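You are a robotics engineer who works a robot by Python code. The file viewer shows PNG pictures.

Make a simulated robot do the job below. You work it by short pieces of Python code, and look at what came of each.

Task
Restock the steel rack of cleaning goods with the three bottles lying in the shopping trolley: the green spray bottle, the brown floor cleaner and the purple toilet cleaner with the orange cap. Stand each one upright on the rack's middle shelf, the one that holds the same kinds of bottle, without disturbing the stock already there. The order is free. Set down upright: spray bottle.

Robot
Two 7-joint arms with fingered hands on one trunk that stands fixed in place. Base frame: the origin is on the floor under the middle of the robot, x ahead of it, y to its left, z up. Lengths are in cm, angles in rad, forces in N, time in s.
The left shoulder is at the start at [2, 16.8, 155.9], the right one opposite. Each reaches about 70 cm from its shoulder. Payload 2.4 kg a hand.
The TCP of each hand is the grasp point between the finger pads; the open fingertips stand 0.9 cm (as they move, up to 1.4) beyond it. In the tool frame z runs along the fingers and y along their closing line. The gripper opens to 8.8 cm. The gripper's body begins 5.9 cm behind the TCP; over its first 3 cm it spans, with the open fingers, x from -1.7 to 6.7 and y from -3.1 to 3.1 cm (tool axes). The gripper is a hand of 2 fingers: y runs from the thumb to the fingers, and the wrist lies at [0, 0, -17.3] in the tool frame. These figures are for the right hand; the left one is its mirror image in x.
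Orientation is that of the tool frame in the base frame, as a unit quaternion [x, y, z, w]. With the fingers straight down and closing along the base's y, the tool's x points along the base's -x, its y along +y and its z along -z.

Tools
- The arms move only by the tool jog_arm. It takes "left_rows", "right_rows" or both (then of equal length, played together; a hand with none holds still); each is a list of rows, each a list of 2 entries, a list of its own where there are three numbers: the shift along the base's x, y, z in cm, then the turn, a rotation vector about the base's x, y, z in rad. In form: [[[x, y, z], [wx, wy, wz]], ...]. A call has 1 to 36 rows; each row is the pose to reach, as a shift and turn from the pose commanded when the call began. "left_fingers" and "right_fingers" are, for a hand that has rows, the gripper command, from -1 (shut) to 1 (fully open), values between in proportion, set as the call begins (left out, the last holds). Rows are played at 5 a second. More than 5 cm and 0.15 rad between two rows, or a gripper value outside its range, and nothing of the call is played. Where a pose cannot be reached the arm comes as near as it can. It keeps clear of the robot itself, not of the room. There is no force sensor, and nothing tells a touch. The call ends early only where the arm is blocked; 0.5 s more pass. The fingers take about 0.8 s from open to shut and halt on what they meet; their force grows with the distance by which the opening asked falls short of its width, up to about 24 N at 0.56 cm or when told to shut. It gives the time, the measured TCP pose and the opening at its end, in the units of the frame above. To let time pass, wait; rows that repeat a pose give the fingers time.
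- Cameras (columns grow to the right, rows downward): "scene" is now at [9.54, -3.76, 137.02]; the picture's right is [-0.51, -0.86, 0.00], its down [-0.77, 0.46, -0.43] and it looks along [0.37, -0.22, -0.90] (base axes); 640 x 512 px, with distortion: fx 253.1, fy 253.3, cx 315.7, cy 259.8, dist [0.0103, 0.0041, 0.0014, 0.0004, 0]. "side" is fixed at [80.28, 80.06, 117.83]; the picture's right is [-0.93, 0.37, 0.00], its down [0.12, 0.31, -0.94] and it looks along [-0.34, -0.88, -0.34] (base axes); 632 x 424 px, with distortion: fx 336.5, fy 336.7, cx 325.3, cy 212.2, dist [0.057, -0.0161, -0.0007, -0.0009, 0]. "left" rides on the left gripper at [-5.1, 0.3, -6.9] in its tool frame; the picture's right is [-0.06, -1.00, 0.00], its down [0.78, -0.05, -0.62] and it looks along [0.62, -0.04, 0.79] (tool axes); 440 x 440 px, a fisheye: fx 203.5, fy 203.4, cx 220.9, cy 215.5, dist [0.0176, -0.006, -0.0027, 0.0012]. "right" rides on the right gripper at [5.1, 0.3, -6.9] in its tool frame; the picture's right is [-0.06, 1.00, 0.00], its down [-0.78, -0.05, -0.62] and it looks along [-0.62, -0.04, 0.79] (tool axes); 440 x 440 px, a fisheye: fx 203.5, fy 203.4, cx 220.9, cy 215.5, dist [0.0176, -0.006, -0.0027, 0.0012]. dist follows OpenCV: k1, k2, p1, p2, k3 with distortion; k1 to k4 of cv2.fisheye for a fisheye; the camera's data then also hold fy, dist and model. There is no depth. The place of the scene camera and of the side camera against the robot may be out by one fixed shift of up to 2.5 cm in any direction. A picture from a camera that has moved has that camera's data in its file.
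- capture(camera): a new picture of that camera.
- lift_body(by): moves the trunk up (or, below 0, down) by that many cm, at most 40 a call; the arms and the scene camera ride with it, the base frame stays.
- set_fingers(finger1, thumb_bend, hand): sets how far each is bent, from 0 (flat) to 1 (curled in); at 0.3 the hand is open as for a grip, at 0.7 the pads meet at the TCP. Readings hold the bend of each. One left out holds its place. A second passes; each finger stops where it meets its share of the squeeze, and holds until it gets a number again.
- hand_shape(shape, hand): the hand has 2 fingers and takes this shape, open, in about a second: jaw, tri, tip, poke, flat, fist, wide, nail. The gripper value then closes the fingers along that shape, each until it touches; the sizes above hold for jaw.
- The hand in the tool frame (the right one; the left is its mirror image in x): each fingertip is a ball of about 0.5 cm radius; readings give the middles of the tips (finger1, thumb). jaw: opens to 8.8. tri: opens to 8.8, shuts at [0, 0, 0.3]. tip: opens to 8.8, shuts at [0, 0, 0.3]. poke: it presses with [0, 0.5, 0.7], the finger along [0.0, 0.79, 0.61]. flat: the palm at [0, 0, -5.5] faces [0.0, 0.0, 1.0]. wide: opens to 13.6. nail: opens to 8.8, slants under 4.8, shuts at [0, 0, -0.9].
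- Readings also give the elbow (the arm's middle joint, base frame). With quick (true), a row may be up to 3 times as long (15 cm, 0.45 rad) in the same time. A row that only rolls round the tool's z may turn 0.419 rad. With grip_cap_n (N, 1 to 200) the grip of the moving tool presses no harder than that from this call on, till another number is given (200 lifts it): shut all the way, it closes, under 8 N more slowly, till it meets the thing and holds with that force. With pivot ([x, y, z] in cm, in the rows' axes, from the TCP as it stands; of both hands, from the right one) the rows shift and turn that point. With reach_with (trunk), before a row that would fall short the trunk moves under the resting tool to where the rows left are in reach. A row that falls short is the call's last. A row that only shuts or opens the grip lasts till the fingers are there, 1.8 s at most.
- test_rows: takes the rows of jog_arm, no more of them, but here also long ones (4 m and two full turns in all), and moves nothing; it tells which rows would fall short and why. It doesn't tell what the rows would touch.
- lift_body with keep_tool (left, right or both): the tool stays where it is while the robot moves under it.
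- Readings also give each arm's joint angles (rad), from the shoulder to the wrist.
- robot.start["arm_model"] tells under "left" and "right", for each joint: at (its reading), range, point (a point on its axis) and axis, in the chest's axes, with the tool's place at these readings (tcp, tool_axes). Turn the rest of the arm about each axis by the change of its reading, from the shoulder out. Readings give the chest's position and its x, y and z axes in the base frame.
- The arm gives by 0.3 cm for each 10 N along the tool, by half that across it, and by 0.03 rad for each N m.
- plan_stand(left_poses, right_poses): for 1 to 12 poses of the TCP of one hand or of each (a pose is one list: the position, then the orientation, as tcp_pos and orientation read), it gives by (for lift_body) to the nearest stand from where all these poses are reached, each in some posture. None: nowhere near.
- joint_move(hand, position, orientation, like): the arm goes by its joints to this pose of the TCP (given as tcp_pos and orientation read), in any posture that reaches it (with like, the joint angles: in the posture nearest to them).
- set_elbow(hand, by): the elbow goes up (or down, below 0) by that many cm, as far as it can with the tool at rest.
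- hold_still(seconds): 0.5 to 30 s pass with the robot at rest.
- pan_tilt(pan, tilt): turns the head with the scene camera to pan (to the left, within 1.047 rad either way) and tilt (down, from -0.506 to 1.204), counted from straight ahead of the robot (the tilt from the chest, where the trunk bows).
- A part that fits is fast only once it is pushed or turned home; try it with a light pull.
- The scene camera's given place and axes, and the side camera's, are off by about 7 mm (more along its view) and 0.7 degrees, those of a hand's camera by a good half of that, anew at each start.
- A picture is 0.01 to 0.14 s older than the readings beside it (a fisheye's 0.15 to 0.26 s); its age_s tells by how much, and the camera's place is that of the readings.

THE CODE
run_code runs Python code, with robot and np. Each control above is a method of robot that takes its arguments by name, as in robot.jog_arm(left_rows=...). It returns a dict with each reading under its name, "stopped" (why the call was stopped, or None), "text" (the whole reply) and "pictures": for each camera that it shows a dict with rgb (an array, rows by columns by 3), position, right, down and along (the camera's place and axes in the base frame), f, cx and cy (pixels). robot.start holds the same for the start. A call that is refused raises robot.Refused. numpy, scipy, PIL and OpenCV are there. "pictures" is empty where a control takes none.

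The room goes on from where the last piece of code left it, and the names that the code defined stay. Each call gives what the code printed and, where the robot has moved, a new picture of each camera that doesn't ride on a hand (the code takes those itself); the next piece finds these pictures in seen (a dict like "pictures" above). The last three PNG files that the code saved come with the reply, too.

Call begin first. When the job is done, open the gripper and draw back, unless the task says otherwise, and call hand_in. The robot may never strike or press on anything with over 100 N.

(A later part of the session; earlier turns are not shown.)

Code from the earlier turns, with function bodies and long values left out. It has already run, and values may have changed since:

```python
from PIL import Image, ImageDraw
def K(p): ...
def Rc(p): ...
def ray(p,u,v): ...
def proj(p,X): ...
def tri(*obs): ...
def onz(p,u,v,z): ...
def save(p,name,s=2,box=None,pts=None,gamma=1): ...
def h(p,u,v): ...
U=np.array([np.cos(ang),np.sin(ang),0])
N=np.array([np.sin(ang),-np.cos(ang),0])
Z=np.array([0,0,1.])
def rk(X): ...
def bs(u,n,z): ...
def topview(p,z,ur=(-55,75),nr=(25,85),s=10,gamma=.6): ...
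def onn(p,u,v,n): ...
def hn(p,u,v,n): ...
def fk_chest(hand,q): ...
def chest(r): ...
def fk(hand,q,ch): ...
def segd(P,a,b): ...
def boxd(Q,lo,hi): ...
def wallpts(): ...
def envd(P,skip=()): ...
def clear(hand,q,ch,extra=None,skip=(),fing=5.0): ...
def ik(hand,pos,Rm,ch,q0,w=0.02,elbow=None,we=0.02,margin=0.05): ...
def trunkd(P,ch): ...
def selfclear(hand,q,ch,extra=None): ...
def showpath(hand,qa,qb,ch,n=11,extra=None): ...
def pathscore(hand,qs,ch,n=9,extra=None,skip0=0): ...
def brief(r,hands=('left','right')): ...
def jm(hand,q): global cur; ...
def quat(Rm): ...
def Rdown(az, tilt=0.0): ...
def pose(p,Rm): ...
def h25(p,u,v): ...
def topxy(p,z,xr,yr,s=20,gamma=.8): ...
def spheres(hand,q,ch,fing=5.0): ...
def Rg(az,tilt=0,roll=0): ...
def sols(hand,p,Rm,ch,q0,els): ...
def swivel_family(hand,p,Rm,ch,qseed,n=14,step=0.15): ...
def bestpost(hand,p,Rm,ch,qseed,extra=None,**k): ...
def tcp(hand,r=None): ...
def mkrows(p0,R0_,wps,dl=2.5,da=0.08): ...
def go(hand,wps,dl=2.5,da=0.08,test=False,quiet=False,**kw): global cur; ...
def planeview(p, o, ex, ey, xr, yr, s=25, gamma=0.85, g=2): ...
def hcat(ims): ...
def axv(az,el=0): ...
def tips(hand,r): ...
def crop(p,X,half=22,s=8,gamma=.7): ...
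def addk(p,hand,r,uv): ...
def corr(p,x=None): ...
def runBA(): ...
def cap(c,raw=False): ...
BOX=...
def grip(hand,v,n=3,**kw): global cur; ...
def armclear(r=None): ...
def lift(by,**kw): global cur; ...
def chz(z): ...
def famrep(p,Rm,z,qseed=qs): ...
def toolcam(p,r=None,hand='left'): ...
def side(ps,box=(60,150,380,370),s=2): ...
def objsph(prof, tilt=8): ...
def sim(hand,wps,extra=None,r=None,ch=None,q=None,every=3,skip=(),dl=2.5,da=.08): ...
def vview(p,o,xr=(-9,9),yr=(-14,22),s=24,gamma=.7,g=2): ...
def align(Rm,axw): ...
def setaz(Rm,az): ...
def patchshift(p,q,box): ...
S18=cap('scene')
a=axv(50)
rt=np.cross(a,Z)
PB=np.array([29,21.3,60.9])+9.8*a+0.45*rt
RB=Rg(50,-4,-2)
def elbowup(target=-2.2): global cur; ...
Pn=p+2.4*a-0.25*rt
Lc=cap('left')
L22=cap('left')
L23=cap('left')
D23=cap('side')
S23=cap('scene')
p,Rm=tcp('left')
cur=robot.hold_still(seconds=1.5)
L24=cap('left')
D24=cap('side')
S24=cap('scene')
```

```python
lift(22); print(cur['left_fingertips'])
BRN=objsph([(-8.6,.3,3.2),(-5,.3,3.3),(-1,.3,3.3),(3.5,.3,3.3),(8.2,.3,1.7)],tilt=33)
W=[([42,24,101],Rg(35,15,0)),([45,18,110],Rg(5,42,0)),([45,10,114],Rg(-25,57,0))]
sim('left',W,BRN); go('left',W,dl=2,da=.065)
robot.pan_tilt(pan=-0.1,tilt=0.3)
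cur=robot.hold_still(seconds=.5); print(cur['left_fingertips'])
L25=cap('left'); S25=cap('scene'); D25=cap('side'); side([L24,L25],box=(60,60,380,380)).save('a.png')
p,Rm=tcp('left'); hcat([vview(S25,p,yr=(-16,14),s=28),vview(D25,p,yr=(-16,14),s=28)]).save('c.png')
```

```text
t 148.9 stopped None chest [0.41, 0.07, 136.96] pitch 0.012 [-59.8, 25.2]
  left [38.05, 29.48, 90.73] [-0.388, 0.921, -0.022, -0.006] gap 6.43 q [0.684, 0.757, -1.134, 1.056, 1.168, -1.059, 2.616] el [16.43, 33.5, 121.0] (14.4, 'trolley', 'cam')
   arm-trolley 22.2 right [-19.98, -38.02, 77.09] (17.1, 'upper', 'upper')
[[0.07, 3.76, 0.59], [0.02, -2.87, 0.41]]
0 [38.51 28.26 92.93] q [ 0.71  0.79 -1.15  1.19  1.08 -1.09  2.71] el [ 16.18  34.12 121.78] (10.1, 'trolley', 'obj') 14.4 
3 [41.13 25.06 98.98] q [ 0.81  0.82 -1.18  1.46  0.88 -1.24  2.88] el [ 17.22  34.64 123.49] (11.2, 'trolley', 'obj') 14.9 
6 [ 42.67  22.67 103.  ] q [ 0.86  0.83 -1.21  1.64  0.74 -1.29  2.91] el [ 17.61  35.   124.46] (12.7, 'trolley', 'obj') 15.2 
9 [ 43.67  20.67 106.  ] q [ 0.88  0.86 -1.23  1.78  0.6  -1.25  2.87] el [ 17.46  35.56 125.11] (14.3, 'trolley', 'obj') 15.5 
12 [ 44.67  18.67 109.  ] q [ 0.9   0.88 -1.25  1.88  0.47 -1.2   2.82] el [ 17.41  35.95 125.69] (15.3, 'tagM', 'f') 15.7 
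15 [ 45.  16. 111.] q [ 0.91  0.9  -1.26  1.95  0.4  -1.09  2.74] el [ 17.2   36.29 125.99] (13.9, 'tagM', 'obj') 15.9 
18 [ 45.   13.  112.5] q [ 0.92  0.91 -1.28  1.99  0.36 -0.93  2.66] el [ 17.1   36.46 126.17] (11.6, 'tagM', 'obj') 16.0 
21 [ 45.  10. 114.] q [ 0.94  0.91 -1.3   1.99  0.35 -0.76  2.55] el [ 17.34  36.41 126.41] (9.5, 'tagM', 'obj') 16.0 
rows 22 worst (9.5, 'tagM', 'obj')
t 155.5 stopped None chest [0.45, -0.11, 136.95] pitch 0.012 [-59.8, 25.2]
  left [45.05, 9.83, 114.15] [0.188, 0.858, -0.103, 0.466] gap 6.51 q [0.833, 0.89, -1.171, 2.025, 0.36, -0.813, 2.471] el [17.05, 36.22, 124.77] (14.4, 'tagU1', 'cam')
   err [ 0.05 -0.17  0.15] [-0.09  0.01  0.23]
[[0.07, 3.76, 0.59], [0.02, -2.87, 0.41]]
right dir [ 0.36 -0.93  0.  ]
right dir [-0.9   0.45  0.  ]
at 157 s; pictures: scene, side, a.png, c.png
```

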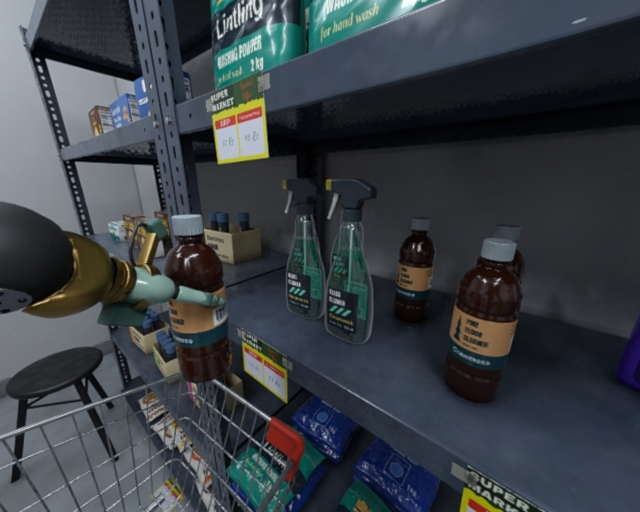

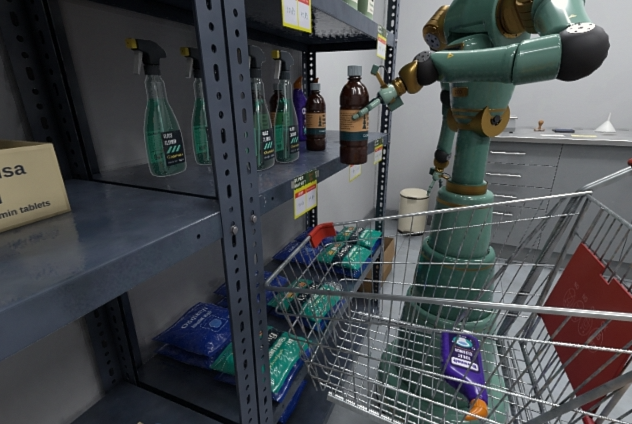

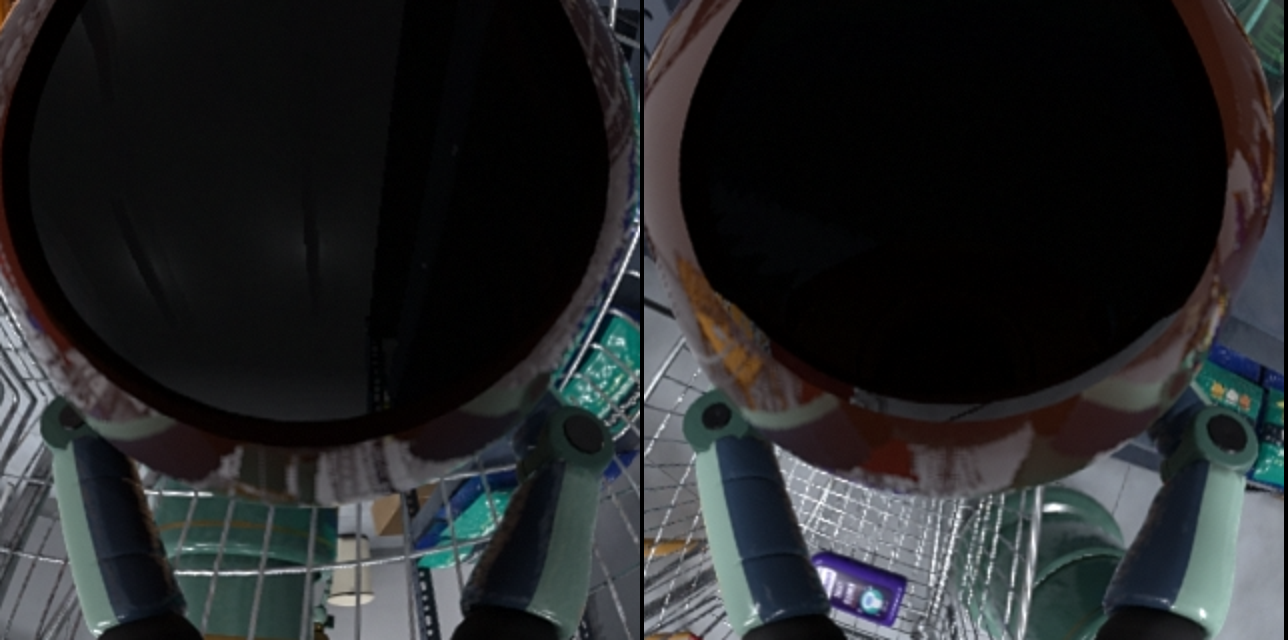

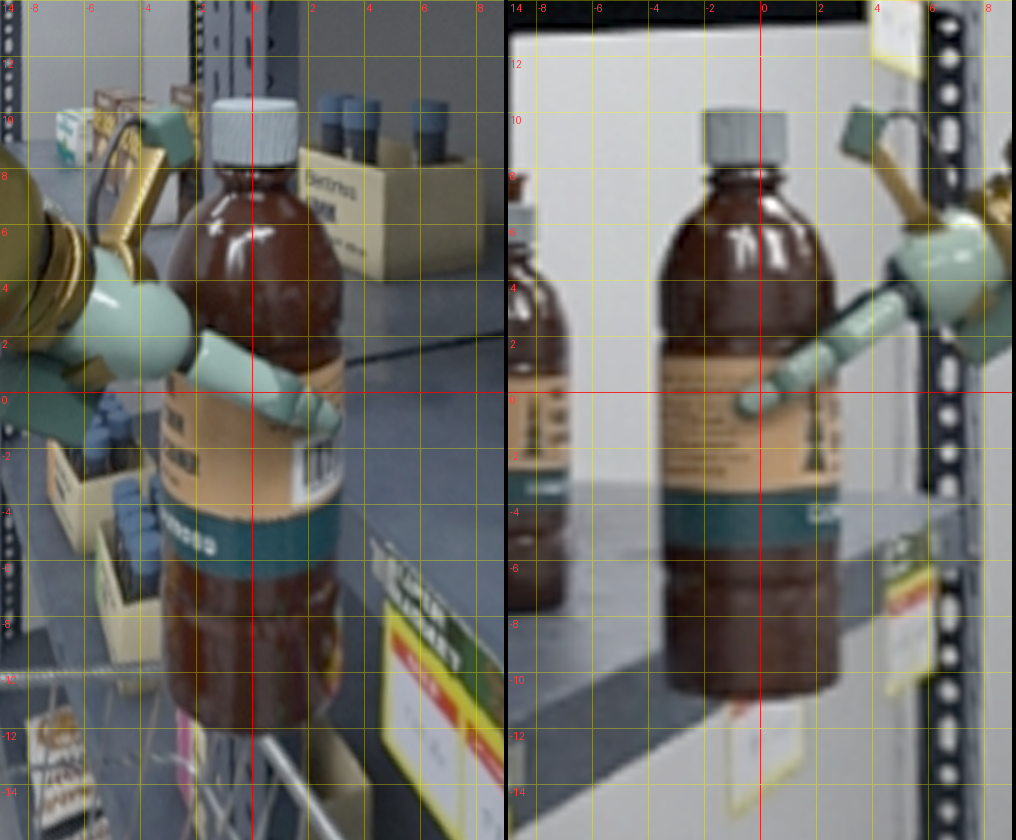

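```python
X,e=tri((S25,351.5,215),(S18,267.5,215.5),(D25,281.5,79)); print('our spray collar',rk(X),e)
p,Rm=tcp('left'); RU=setaz(align(Rm,[0.013,-0.002,1]),-45.5)
W=[(bs(20.6,33,113),RU)]; q=sim('left',W,BRN); sim('left',[(bs(20.6,46.6,112.6),RU)],BRN,q=q,skip=('mid','tagM'),every=1)
go('left',W,dl=1.6,da=.05)
robot.pan_tilt(pan=-0.5,tilt=0.35)
cur=robot.hold_still(seconds=.5); print(cur['left_fingertips'],rk(tips('left',cur)))
L26=cap('left'); S26=cap('scene'); D26=cap('side')
p,Rm=tcp('left'); hcat([vview(S26,p,yr=(-16,14),s=28),vview(D26,p,yr=(-16,14),s=28)]).save('c.png')
```

```text
our spray collar [ 31.58  47.58 122.65] [0.27, 0.39, 0.66]
0 [ 43.73   7.29 114.22] q [ 0.83  0.85 -1.19  2.04  0.34 -0.84  2.47] el [ 17.18  35.06 124.23] (8.6, 'tagM', 'obj') 15.3 
3 [ 41.2    0.27 113.7 ] q [ 0.83  0.69 -1.25  2.05  0.29 -0.89  2.43] el [ 19.13  31.62 122.3 ] (5.6, 'tagM', 'obj') 13.8 
6 [ 38.67  -6.76 113.17] q [ 0.85  0.5  -1.32  2.01  0.26 -0.92  2.39] el [ 20.94  27.25 120.77] (2.8, 'mid', 'obj') 11.9 
7 [ 37.82  -9.1  113.  ] q [ 0.85  0.44 -1.34  1.98  0.26 -0.92  2.38] el [ 21.46  25.62 120.39] (1.9, 'mid', 'obj') 11.2 
rows 8 worst (1.9, 'mid', 'obj')
0 [ 39.41 -10.72 112.93] q [ 0.88  0.37 -1.34  1.88  0.28 -0.89  2.36] el [ 22.38  23.84 120.62] (7.1, 'spray3', 'obj') 10.6 
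1 [ 41.   -12.33 112.87] q [ 0.91  0.3  -1.34  1.77  0.31 -0.86  2.34] el [ 23.2   22.02 120.95] (5.2, 'spray3', 'obj') 9.9 
2 [ 42.59 -13.95 112.8 ] q [ 0.94  0.23 -1.35  1.65  0.34 -0.82  2.32] el [ 23.92  20.13 121.39] (3.3, 'spray3', 'f') 9.3 
3 [ 44.18 -15.57 112.73] q [ 0.97  0.16 -1.35  1.53  0.37 -0.78  2.29] el [ 24.54  18.16 121.95] (1.1, 'spray3', 'f') 8.6 
4 [ 45.77 -17.18 112.67] q [ 1.    0.08 -1.36  1.39  0.4  -0.73  2.26] el [ 25.04  16.06 122.63] (-0.1, 'brown1', 'f') 7.8 
5 [ 47.36 -18.8  112.6 ] q [ 1.04 -0.   -1.36  1.23  0.45 -0.66  2.22] el [ 25.39  13.78 123.48] (-0.1, 'brown1', 'f') 7.0 
rows 6 worst (-0.1, 'brown1', 'f')
t 161.0 stopped None chest [0.57, -0.09, 136.91] pitch 0.013 [-59.8, 25.2]
  left [37.75, -9.0, 112.93] [0.34, 0.808, -0.185, 0.444] gap 6.5 q [0.853, 0.44, -1.351, 1.997, 0.246, -0.935, 2.393] el [21.95, 26.08, 120.16] (10.3, 'spray3', 'f')
   err [-0.07  0.1  -0.07] [ 0.21  0.14 -0.05]
[[0.07, 3.76, 0.59], [0.02, -2.87, 0.41]] [[ 24.32  33.53 112.59]
 [ 17.69  33.4  112.7 ]]
right dir [-0.11 -0.99  0.  ]
right dir [-0.9   0.43  0.  ]
at 163 s; pictures: scene, side, c.png
```

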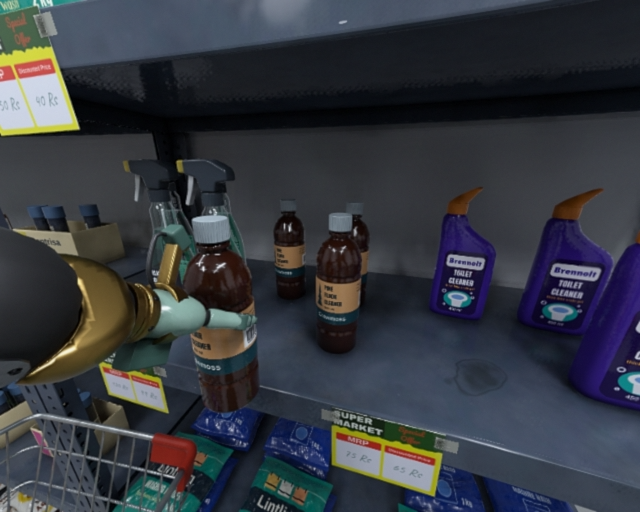

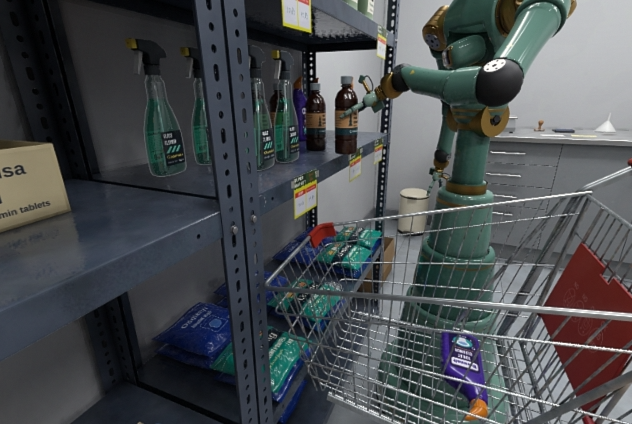

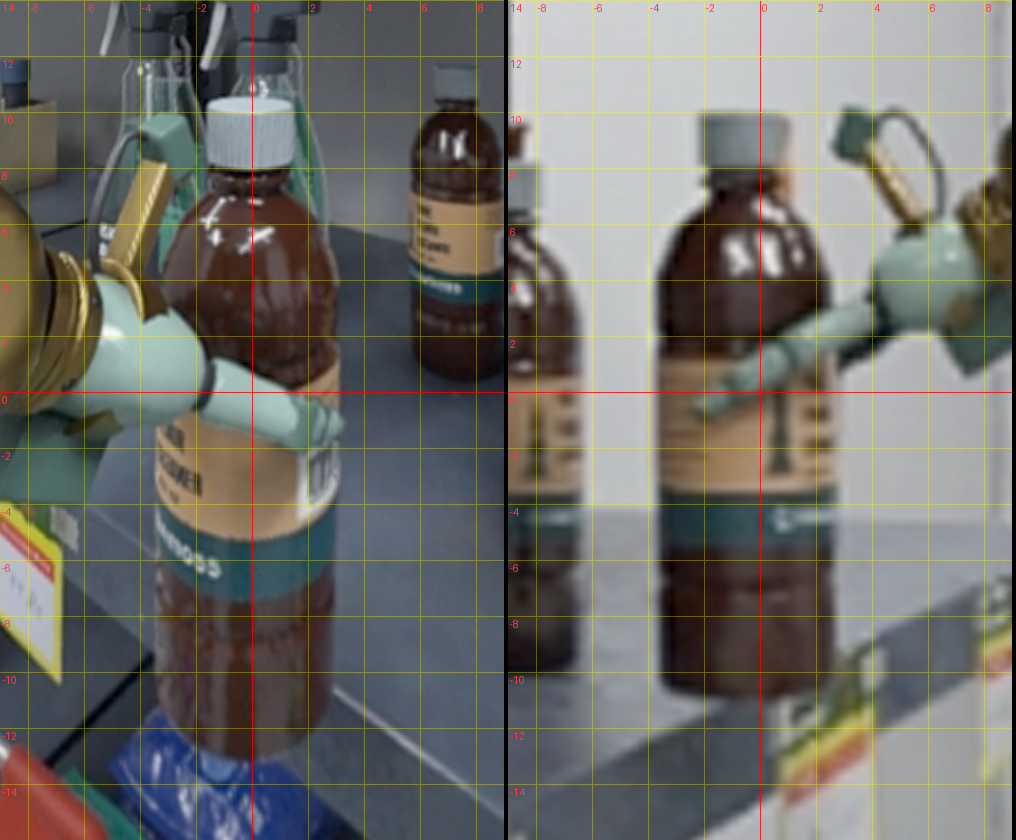

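```python
go('left',[(bs(20.5,46.7,112.4),RU)],dl=1.2)
cur=robot.hold_still(seconds=.5); print(cur['left_fingertips'],rk(tips('left',cur)))
L27=cap('left'); S27=cap('scene'); D27=cap('side')
p,Rm=tcp('left'); hcat([vview(S27,p,xr=(-12,12),yr=(-16,14),s=24),vview(D27,p,xr=(-12,12),yr=(-16,14),s=24)]).save('c.png'); save(L27,'a.png',1.6,gamma=.7)
print(proj(S27,p+[0,0,9]),proj(S27,p+[0,0,-8]))
```

```text
t 165.6 stopped None chest [0.49, -0.16, 136.86] pitch 0.013 [-59.8, 25.2]
  left [47.46, -18.89, 112.59] [0.34, 0.808, -0.185, 0.444] gap 6.5 q [1.031, 0.003, -1.365, 1.257, 0.436, -0.681, 2.238] el [25.52, 14.17, 123.29] (-0.5, 'brown1', 'f')
   err [0.11 0.05 0.19] [ 0.21  0.14 -0.05]
[[0.07, 3.76, 0.59], [0.02, -2.87, 0.41]] [[ 24.26  47.12 112.12]
 [ 17.63  46.99 112.23]]
right dir [-0.34 -0.94  0.  ]
right dir [-0.95  0.31  0.  ]
[[275.9  213.35]] [[281.12 317.1 ]]
at 166 s; pictures: scene, side, c.png, a.png
```

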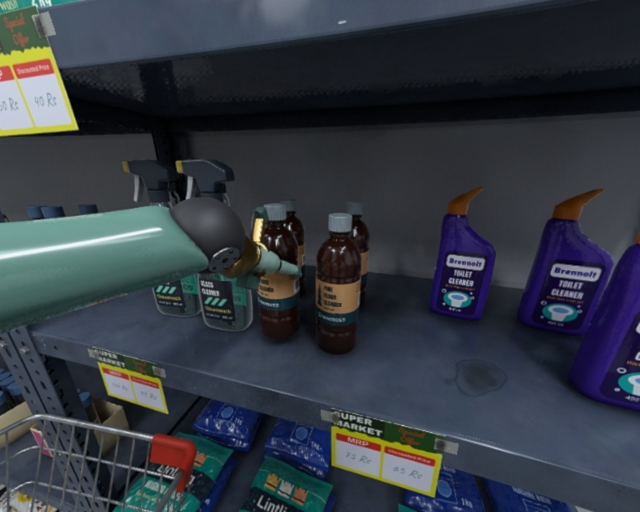

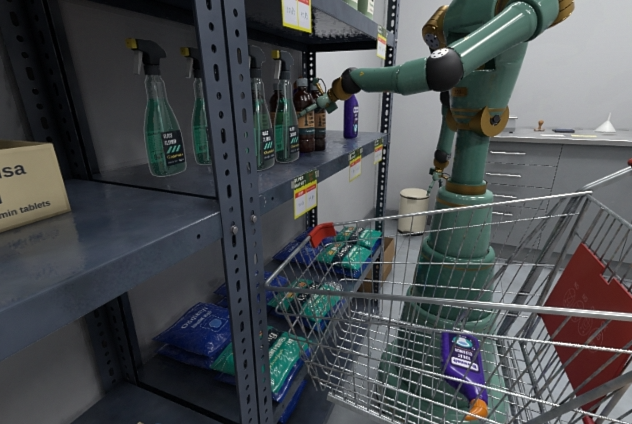

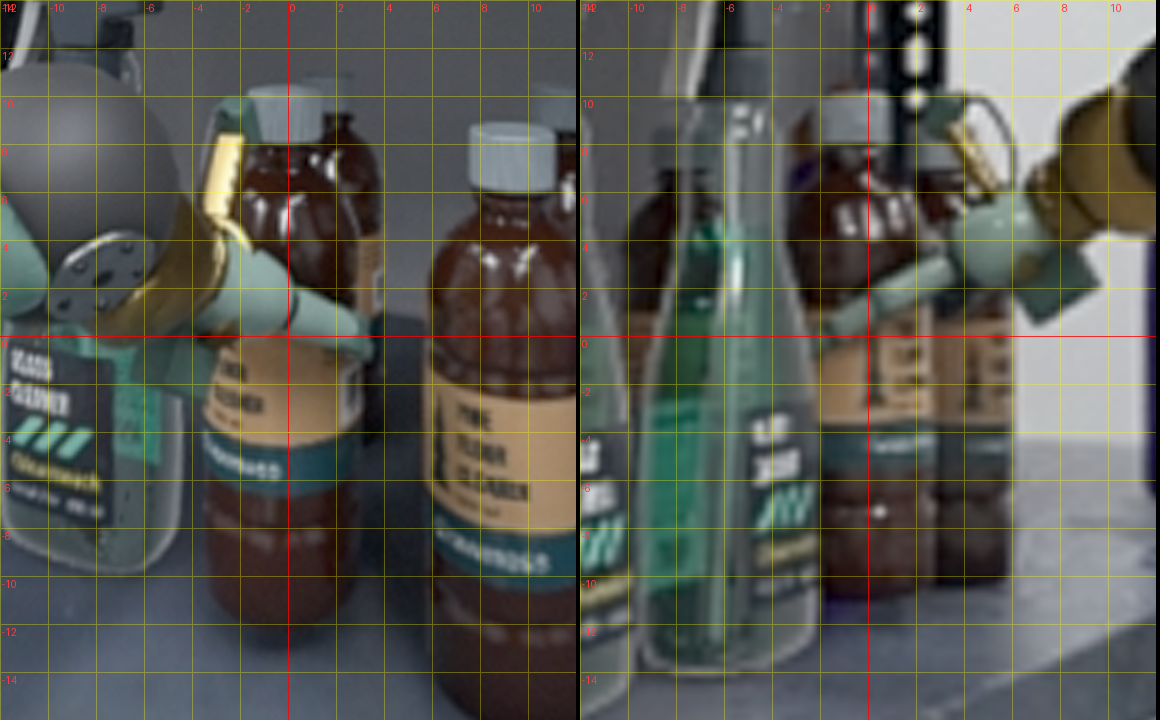

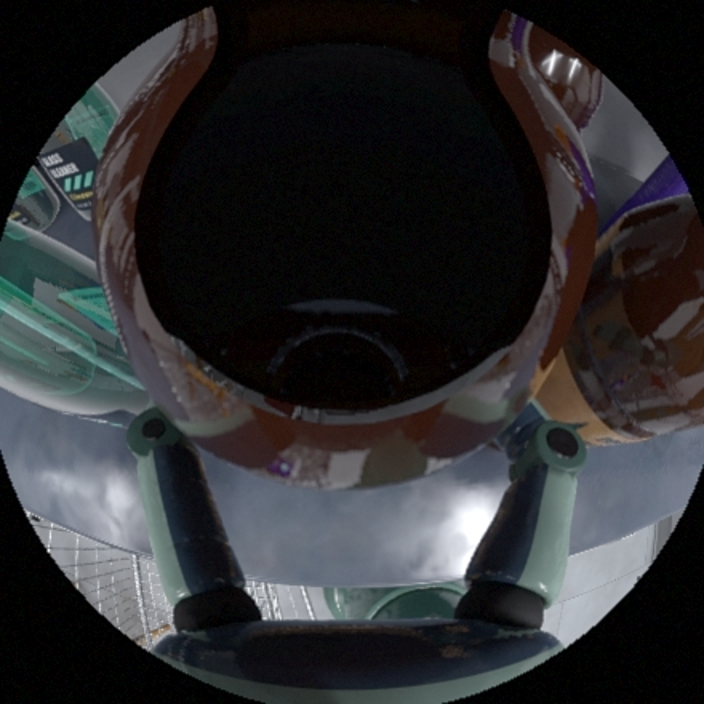

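```python
for dz in (0.7,0.35,0.3):
    cur=robot.jog_arm(left_rows=[[[0,0,-dz/2],[0,0,0]],[[0,0,-dz],[0,0,0]]]); robot.hold_still(seconds=.5)
    Sx=cap('scene')
    print(cur['left_tcp_pos'],cur['left_finger_gap'],cur['stopped'],'label',patchshift(S27,Sx,(260,290,298,318)),'cap',patchshift(S27,Sx,(268,202,288,224)),'stock',patchshift(S27,Sx,(318,280,360,330)))
```

```text
[47.29, -18.76, 111.67] 6.5 None label (0.0, 4.0, 1.0) cap (-0.25, 5.0, 0.95) stock (0.0, 0.0, 1.0)
[47.29, -18.71, 111.37] 6.5 None label (-0.25, 5.75, 0.99) cap (-0.25, 7.0, 0.95) stock (0.0, 0.0, 1.0)
[47.3, -18.81, 111.35] 6.45 None label (0.0, 6.0, 0.99) cap (-0.25, 7.5, 0.94) stock (0.0, 0.0, 0.99)
at 170 s; pictures: scene, side
```

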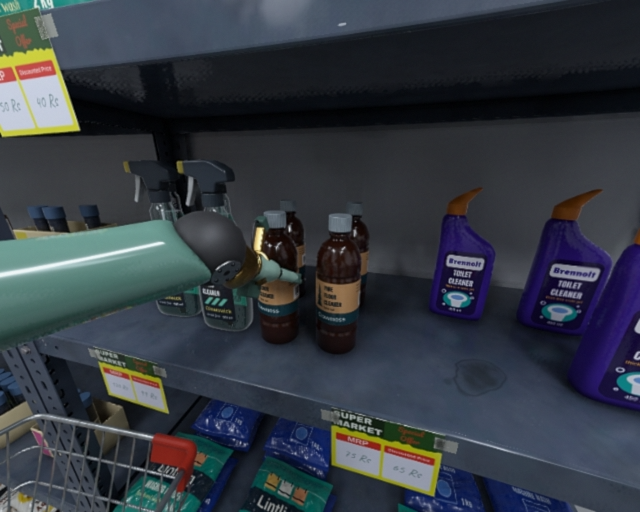

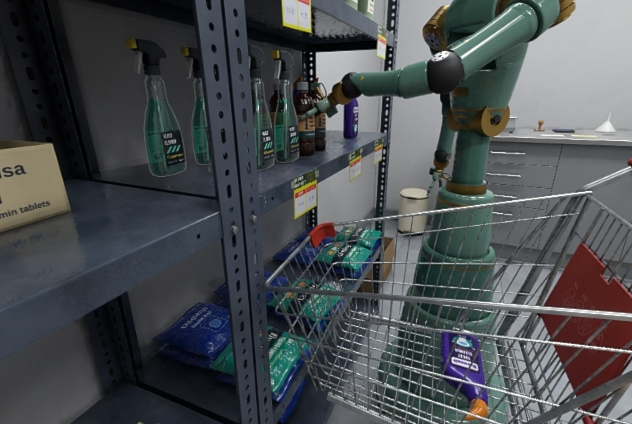

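```python
Sa=cap('scene')
def chk():
    Sx=cap('scene'); print('  label',patchshift(Sa,Sx,(260,296,298,324)),'cap',patchshift(Sa,Sx,(268,209,288,231)),'stock',patchshift(Sa,Sx,(318,280,360,330)),'spray',patchshift(Sa,Sx,(200,282,240,320)))
grip('left',0.55); chk()
grip('left',0.76); robot.hold_still(seconds=.5); chk(); print(rk(tips('left',cur)))
save(cap('left'),'a.png',1.6,gamma=.7)
```

```text
grip 0.55 7.07 [[-0.02, 4.0, 0.61], [-0.04, -2.91, 0.31]] [0.38, 0.44] None
  label (-0.25, 0.25, 0.99) cap (-0.75, 0.0, 0.97) stock (0.0, 0.0, 1.0) spray (-0.25, 0.0, 0.94)
grip 0.76 7.67 [[-0.1, 4.41, 0.35], [0.06, -4.4, 0.41]] [0.35, 0.35] None
  label (-0.5, 0.25, 0.98) cap (-0.75, 0.0, 0.98) stock (-0.25, 0.0, 1.0) spray (-0.25, 0.0, 0.94)
[[ 24.87  47.06 110.98]
 [ 16.06  46.99 110.79]]
at 173 s; pictures: scene, side, a.png
```

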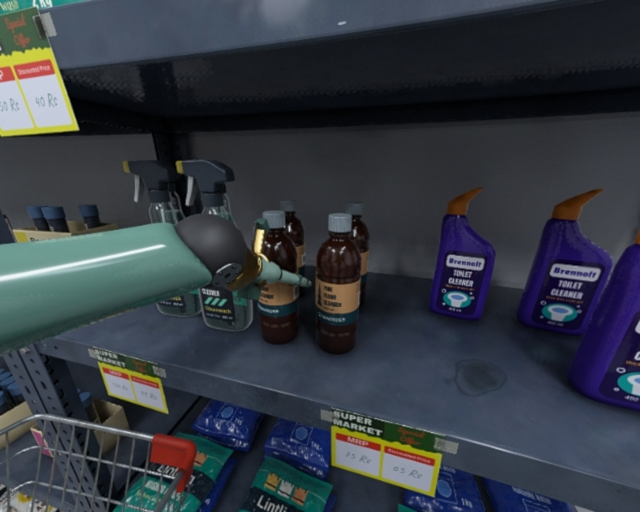

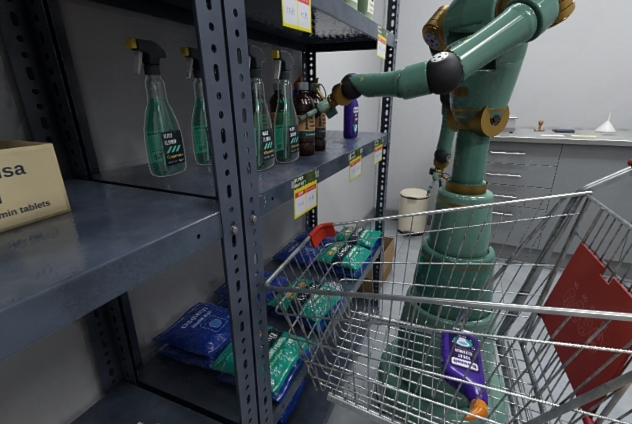

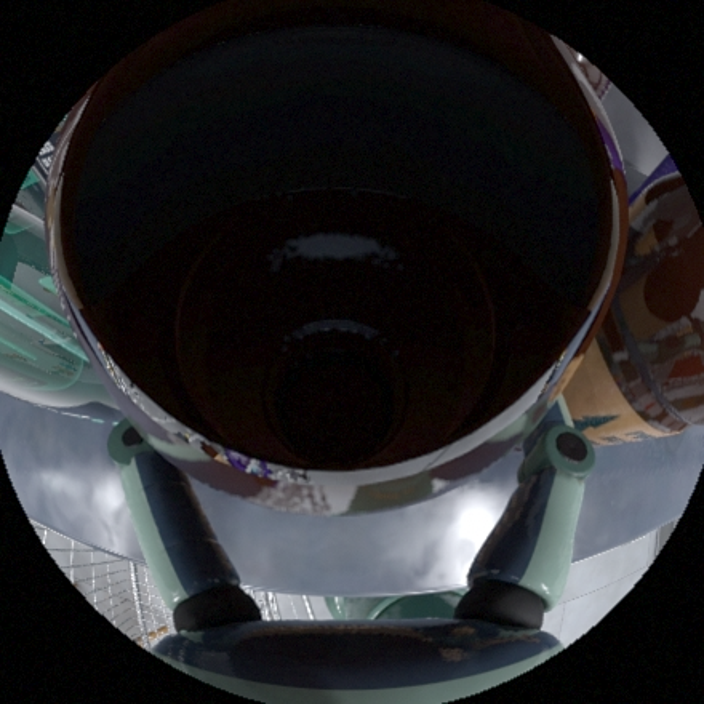

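```python
p,Rm=tcp('left')
go('left',[(p-N*1.2+U*.35+Z*.2,Rm),(p-N*6+U*.4+Z*1.5,Rm)],dl=.9); chk()
go('left',[(bs(22,29,115),Rm)],dl=2.5); robot.hold_still(seconds=.5); chk()
L28=cap('left'); S28=cap('scene'); save(L28,'a.png',2,gamma=.7)
```

```text
t 175.2 stopped None chest [0.49, -0.16, 136.92] pitch 0.012 [-59.8, 25.2]
  left [43.35, -14.33, 112.71] [0.339, 0.808, -0.184, 0.445] gap 7.66 q [0.949, 0.215, -1.347, 1.623, 0.344, -0.813, 2.311] el [24.74, 19.88, 121.4] (2.7, 'spray3', 'f')
   err [-0.05  0.07  0.14] [0.1  0.02 0.33]
  label (0.0, 0.0, 0.98) cap (-0.5, 0.0, 0.97) stock (0.0, -0.25, 0.98) spray (3.25, 12.0, 0.26)
t 176.8 stopped None chest [0.38, -0.07, 137.0] pitch 0.012 [-59.8, 25.2]
  left [35.95, -5.22, 114.76] [0.341, 0.807, -0.19, 0.444] gap 7.66 q [0.855, 0.602, -1.325, 2.175, 0.298, -0.948, 2.391] el [20.4, 30.07, 121.46] (14.2, 'spray3', 'f')
   err [-0.07  0.04 -0.24] [-0.33  0.25 -0.23]
  label (0.0, 0.25, 0.98) cap (-0.25, 0.5, 0.96) stock (0.0, 0.0, 0.96) spray (0.25, 0.0, 0.82)
at 177 s; pictures: scene, side, a.png
```

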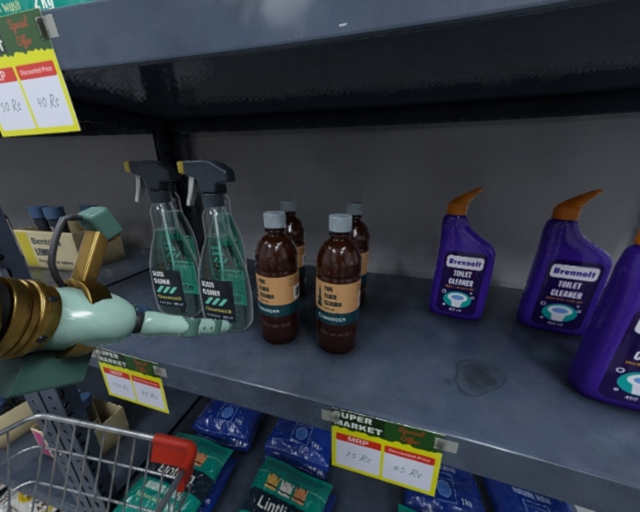

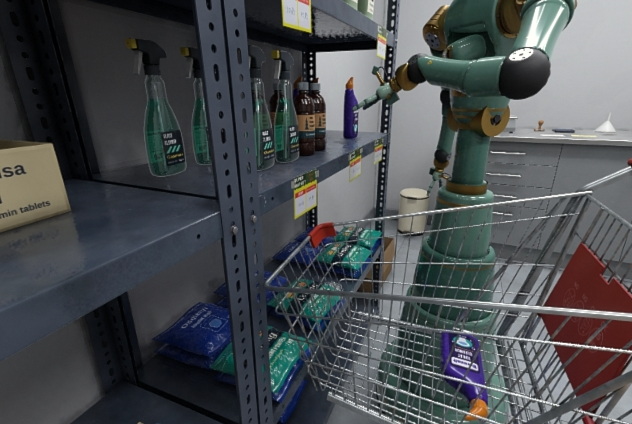

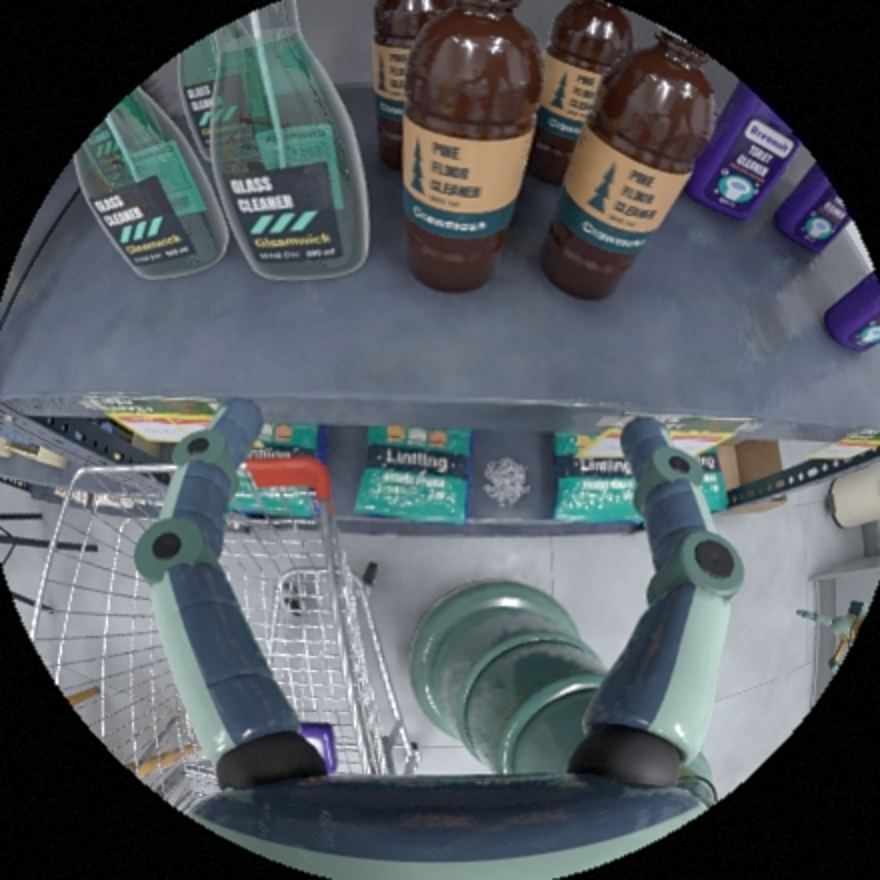

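```python
BOX['brown3']=([17.7,43.8,100],[24.3,50.3,121.6])
q0=np.array(cur['left_joint angles'])
PUR=objsph([(-8,2.1,2.1),(-8,-2.1,2.1),(-4,2.1,2.1),(-4,-2.1,2.1),(0,2.1,2.1),(0,-2.1,2.1),(3,-2.1,2.1),(4,2.1,2.1),(9,2.4,1.7),(12.5,0.5,.8)],tilt=15)
for zc in (137,128):
  for pitch in (10,25,40):
    for az in (-50,-60,-70,-80):
        o=[]
        for u in (2,-1,-4,-7):
            c=chz(zc); q,err=ik('left',bs(u,45.5,111),Rg(az,90-pitch),c,[1.2,-.3,-1.4,1.2,.4,-.6,2.2],w=.005,margin=.08)
            o.append(f"{u}:"+(f"ok q2={q[1]:.2f} q4={q[3]:.2f} s{selfclear('left',q,c)}" if err<.1 else f'x{err:.1f}'))
        print(zc,pitch,az,o)
```

```text
137 10 -50 ['2:ok q2=-0.31 q4=1.18 s-1.1', '-1:x0.8', '-4:x2.5', '-7:x4.3']
137 10 -60 ['2:ok q2=-0.26 q4=1.19 s-0.3', '-1:ok q2=-0.31 q4=1.15 s-0.5', '-4:x1.2', '-7:x3.0']
137 10 -70 ['2:ok q2=-0.21 q4=1.15 s1.7', '-1:ok q2=-0.28 q4=1.12 s0.2', '-4:x0.4', '-7:x2.1']
137 10 -80 ['2:ok q2=-0.20 q4=1.05 s3.6', '-1:ok q2=-0.27 q4=1.03 s2.3', '-4:x0.3', '-7:x1.9']
137 25 -50 ['2:ok q2=-0.31 q4=1.25 s0.8', '-1:x1.4', '-4:x3.1', '-7:x4.9']
137 25 -60 ['2:ok q2=-0.26 q4=1.25 s2.0', '-1:x0.2', '-4:x1.9', '-7:x3.7']
137 25 -70 ['2:ok q2=-0.22 q4=1.22 s3.5', '-1:ok q2=-0.29 q4=1.18 s2.1', '-4:x1.1', '-7:x2.9']
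137 25 -80 ['2:ok q2=-0.22 q4=1.13 s3.9', '-1:ok q2=-0.29 q4=1.11 s2.9', '-4:x0.8', '-7:x2.5']
137 40 -50 ['2:x1.2', '-1:x2.8', '-4:x4.6', '-7:x6.4']
137 40 -60 ['2:x0.2', '-1:x1.8', '-4:x3.6', '-7:x5.3']
137 40 -70 ['2:ok q2=-0.30 q4=1.15 s3.2', '-1:x1.2', '-4:x2.9', '-7:x4.6']
137 40 -80 ['2:ok q2=-0.30 q4=1.08 s3.1', '-1:x1.0', '-4:x2.6', '-7:x4.3']
128 10 -50 ['2:ok q2=-0.28 q4=1.47 s1.2', '-1:x0.5', '-4:x2.4', '-7:x4.4']
128 10 -60 ['2:ok q2=-0.22 q4=1.47 s2.5', '-1:ok q2=-0.28 q4=1.43 s1.8', '-4:x0.8', '-7:x2.9']
128 10 -70 ['2:ok q2=-0.16 q4=1.44 s4.0', '-1:ok q2=-0.24 q4=1.41 s2.8', '-4:ok q2=-0.32 q4=1.37 s1.3', '-7:x1.7']
128 10 -80 ['2:ok q2=-0.13 q4=1.36 s5.5', '-1:ok q2=-0.20 q4=1.34 s4.4', '-4:ok q2=-0.28 q4=1.31 s3.0', '-7:x1.0']
128 25 -50 ['2:ok q2=-0.32 q4=1.46 s2.4', '-1:x1.5', '-4:x3.4', '-7:x5.4']
128 25 -60 ['2:ok q2=-0.25 q4=1.47 s3.8', '-1:ok q2=-0.32 q4=1.43 s3.3', '-4:x2.0', '-7:x4.0']
128 25 -70 ['2:ok q2=-0.20 q4=1.44 s5.0', '-1:ok q2=-0.28 q4=1.41 s3.8', '-4:x0.8', '-7:x2.9']
128 25 -80 ['2:ok q2=-0.18 q4=1.36 s5.5', '-1:ok q2=-0.25 q4=1.34 s4.4', '-4:x0.2', '-7:x2.1']
128 40 -50 ['2:x1.1', '-1:x2.9', '-4:x4.8', '-7:x6.8']
128 40 -60 ['2:ok q2=-0.32 q4=1.35 s4.0', '-1:x1.8', '-4:x3.7', '-7:x5.6']
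128 40 -70 ['2:ok q2=-0.29 q4=1.32 s4.3', '-1:x0.9', '-4:x2.8', '-7:x4.7']
128 40 -80 ['2:ok q2=-0.28 q4=1.26 s4.4', '-1:x0.5', '-4:x2.3', '-7:x4.1']
at 177 s; pictures: none, as the robot has not moved
```

```python
a=axv(50); rt=np.cross(a,Z); PP=np.array([29,21.3,59.8])+10.3*a-8.8*rt; print(PP)
RP=Rg(50,-3,2)
for z,dz in [(127,14),(124,11),(121,8),(118,5),(116,2),(116,0),(117.5,0),(114.5,0)]: famrep(PP+[0,0,dz],RP,z)
W=[([43,10,114],Rg(-20,55,0)),([40,24,105],Rg(20,25,0)),(PP+[0,0,30],RP),(PP+[0,0,25],RP)]
sim('left',W,dl=3,da=.1)
```

```text
[28.88 34.85 59.8 ]
127 [28.88 34.85 73.8 ] q4 0.94 ['-2.5/2.37:16.2', '-2.3/2.46:16.2', '-2.2/2.53:15.8', '-2.0/2.57:14.9', '-1.7/2.58:14.0', '-1.5/2.57:13.0', '-1.3/2.55:12.0', '-1.0/2.51:11.0', '-0.8/2.46:10.0', '-0.6/2.40:9.2', '-0.4/2.33:7.8']
124 [28.88 34.85 70.8 ] q4 0.95 ['-2.5/2.39:15.1', '-2.3/2.48:15.1', '-2.1/2.54:14.7', '-1.9/2.58:13.6', '-1.7/2.59:12.5', '-1.5/2.58:11.3', '-1.3/2.55:10.0', '-1.0/2.52:8.9', '-0.8/2.47:7.9', '-0.6/2.41:7.3', '-0.4/2.33:5.5']
121 [28.88 34.85 67.8 ] q4 0.96 ['-2.5/2.41:14.1', '-2.3/2.50:14.1', '-2.1/2.56:13.5', '-1.9/2.59:12.1', '-1.7/2.60:10.7', '-1.5/2.59:9.4', '-1.2/2.56:8.2', '-1.0/2.52:7.1', '-0.8/2.47:6.3', '-0.6/2.41:5.5', '-0.3/2.33:3.6']
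118 [28.88 34.85 64.8 ] q4 0.98 ['-2.5/2.43:12.5', '-2.3/2.52:12.1', '-2.1/2.58:11.6', '-1.9/2.61:10.6', '-1.7/2.61:9.2', '-1.5/2.60:7.9', '-1.2/2.57:6.8', '-1.0/2.53:5.9', '-0.8/2.48:5.1', '-0.5/2.41:3.5', '-0.3/2.33:1.8']
116 [28.88 34.85 61.8 ] q4 0.92 ['-2.5/2.34:10.1', '-2.4/2.44:9.8', '-2.2/2.51:9.3', '-2.0/2.55:8.8', '-1.7/2.57:8.1', '-1.5/2.56:7.2', '-1.3/2.54:6.2', '-1.1/2.50:5.0', '-0.8/2.46:3.8', '-0.6/2.40:2.5', '-0.4/2.32:1.0']
116 [28.88 34.85 59.8 ] q4 0.72 ['-2.5/2.14:8.0', '-2.4/2.24:7.8', '-2.2/2.32:7.5', '-2.0/2.38:7.1', '-1.8/2.41:6.5', '-1.6/2.42:5.8', '-1.3/2.41:5.0', '-1.1/2.39:4.2', '-0.9/2.35:3.2', '-0.6/2.31:2.2', '-0.4/2.24:1.0']
117.5 [28.88 34.85 59.8 ] q4 0.47 ['-2.5/1.98:6.2', '-2.3/2.06:6.1', '-2.1/2.12:5.9', '-2.0/2.17:5.7', '-1.7/2.20:5.4', '-1.5/2.22:4.9', '-1.3/2.23:4.4', '-1.1/2.22:3.9', '-0.9/2.20:3.3', '-0.6/2.16:2.7', '-0.4/2.12:2.1']
114.5 [28.88 34.85 59.8 ] q4 0.88 ['-2.5/2.30:8.4', '-2.4/2.40:8.2', '-2.2/2.48:7.8', '-2.0/2.52:7.3', '-1.8/2.54:6.6', '-1.5/2.54:5.9', '-1.3/2.52:4.9', '-1.1/2.49:3.9', '-0.8/2.44:2.7', '-0.6/2.38:1.4', '-0.4/2.31:0.1']
0 [ 36.85  -2.73 114.88] q [ 0.84  0.66 -1.3   2.18  0.29 -0.95  2.42] el [ 19.36  31.11 122.18] (14.8, 'brown3', 'f') 12.7 
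3 [ 40.54   4.91 114.35] q [ 0.81  0.82 -1.21  2.15  0.29 -0.95  2.51] el [ 17.23  34.5  123.6 ] (14.9, 'tagU1', 'cam') 14.9 
6 [ 42.67  11.56 113.  ] q [ 0.79  0.91 -1.16  2.09  0.33 -1.    2.61] el [ 15.79  36.33 124.64] (16.4, 'mid', 'f') 15.7 
9 [ 41.67  16.22 110.  ] q [ 0.76  0.95 -1.14  2.05  0.43 -1.13  2.71] el [ 14.9   37.09 124.91] (16.8, 'tagM', 'f') 16.0 
12 [ 40.67  20.89 107.  ] q [ 0.75  0.97 -1.12  1.96  0.57 -1.23  2.78] el [ 14.41  37.5  125.09] (18.2, 'tagM', 'f') 16.1 
15 [ 38.61  25.36 103.1 ] q [ 0.7   1.   -1.1   1.82  0.7  -1.25  2.84] el [ 13.47  37.97 124.98] (19.9, 'trolley', 'box') 16.2 
18 [34.44 29.42 97.4 ] q [ 0.58  1.04 -1.1   1.67  0.87 -1.13  2.86] el [ 11.44  38.71 124.55] (16.9, 'trolley', 'box') 16.3 
21 [30.27 33.49 91.7 ] q [ 0.48  1.02 -1.08  1.4   1.09 -1.02  2.76] el [ 10.4   38.38 123.29] (15.5, 'trolley', 'box') 16.0 
24 [28.88 34.85 84.8 ] q [ 0.45  0.82 -1.08  0.97  1.2  -0.91  2.54] el [ 11.76  34.7  119.4 ] (11.9, 'trolley', 'f') 14.0 
rows 25 worst (11.9, 'trolley', 'f')
at 177 s; pictures: none, as the robot has not moved
```

```python
robot.pan_tilt(pan=0.75,tilt=1.0)
go('left',W,dl=3,da=.1)
cur=robot.hand_shape(shape='wide',hand='left'); grip('left',0.48)
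lift(-13); elbowup(-1.9); elbowup()
go('left',[(PP+[0,0,12],RP)])
robot.hold_still(seconds=.5); L29=cap('left'); save(L29,'a.png',2.5)
planeview(L29,PP+[0,0,.2],rt,a,(-14,10),(-13,14),s=30).save('b.png')
```

```text
t 185.3 stopped None chest [0.32, 0.11, 136.95] pitch 0.012 [-59.8, 25.2]
  left [28.87, 34.95, 84.93] [-0.42, 0.907, 0.008, -0.029] gap 7.66 q [0.452, 0.848, -1.105, 1.028, 1.189, -0.901, 2.58] el [11.75, 35.27, 119.7] (11.8, 'trolley', 'f')
   err [-0.01  0.1   0.13] [ 0.43 -0.06 -0.37]
grip 0.48 9.79 [[0.03, 5.48, -0.02], [0.03, -5.65, -0.14]] [0.22, 0.12] None
t 190.7 stopped None chest [1.04, -0.05, 123.89] pitch 0.040 [-46.8, 38.2]
  left [29.06, 34.85, 71.96] [-0.42, 0.907, 0.008, -0.029] gap 9.96 q [0.208, 0.688, -0.459, 1.072, 0.819, -1.134, 2.429] el [9.09, 32.87, 103.1] (6.1, 'trolley', 'upper')
   arm-trolley 6.1 right [-20.1, -38.09, 64.28] (17.2, 'postR', 'box')
   elbowup 7.8 [0.866, 0.888, -1.883, 1.063, 1.578, -0.623, 2.679] [29.18, 34.89, 71.97] 13.2
   elbowup 1.2 [0.967, 0.862, -2.086, 1.07, 1.703, -0.548, 2.674] [29.16, 34.86, 71.93] 14.1
t 193.6 stopped None chest [1.03, 0.03, 123.74] pitch 0.040 [-46.8, 38.2]
  left [28.95, 34.94, 71.75] [-0.424, 0.905, 0.007, -0.03] gap 9.96 q [0.963, 0.866, -2.086, 1.073, 1.7, -0.545, 2.684] el [17.5, 36.0, 111.17] (6.9, 'trolley', 'f')
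   err [ 0.07  0.09 -0.05] [ 0.29 -0.    0.15]
at 194 s; pictures: scene, side, a.png, b.png
```

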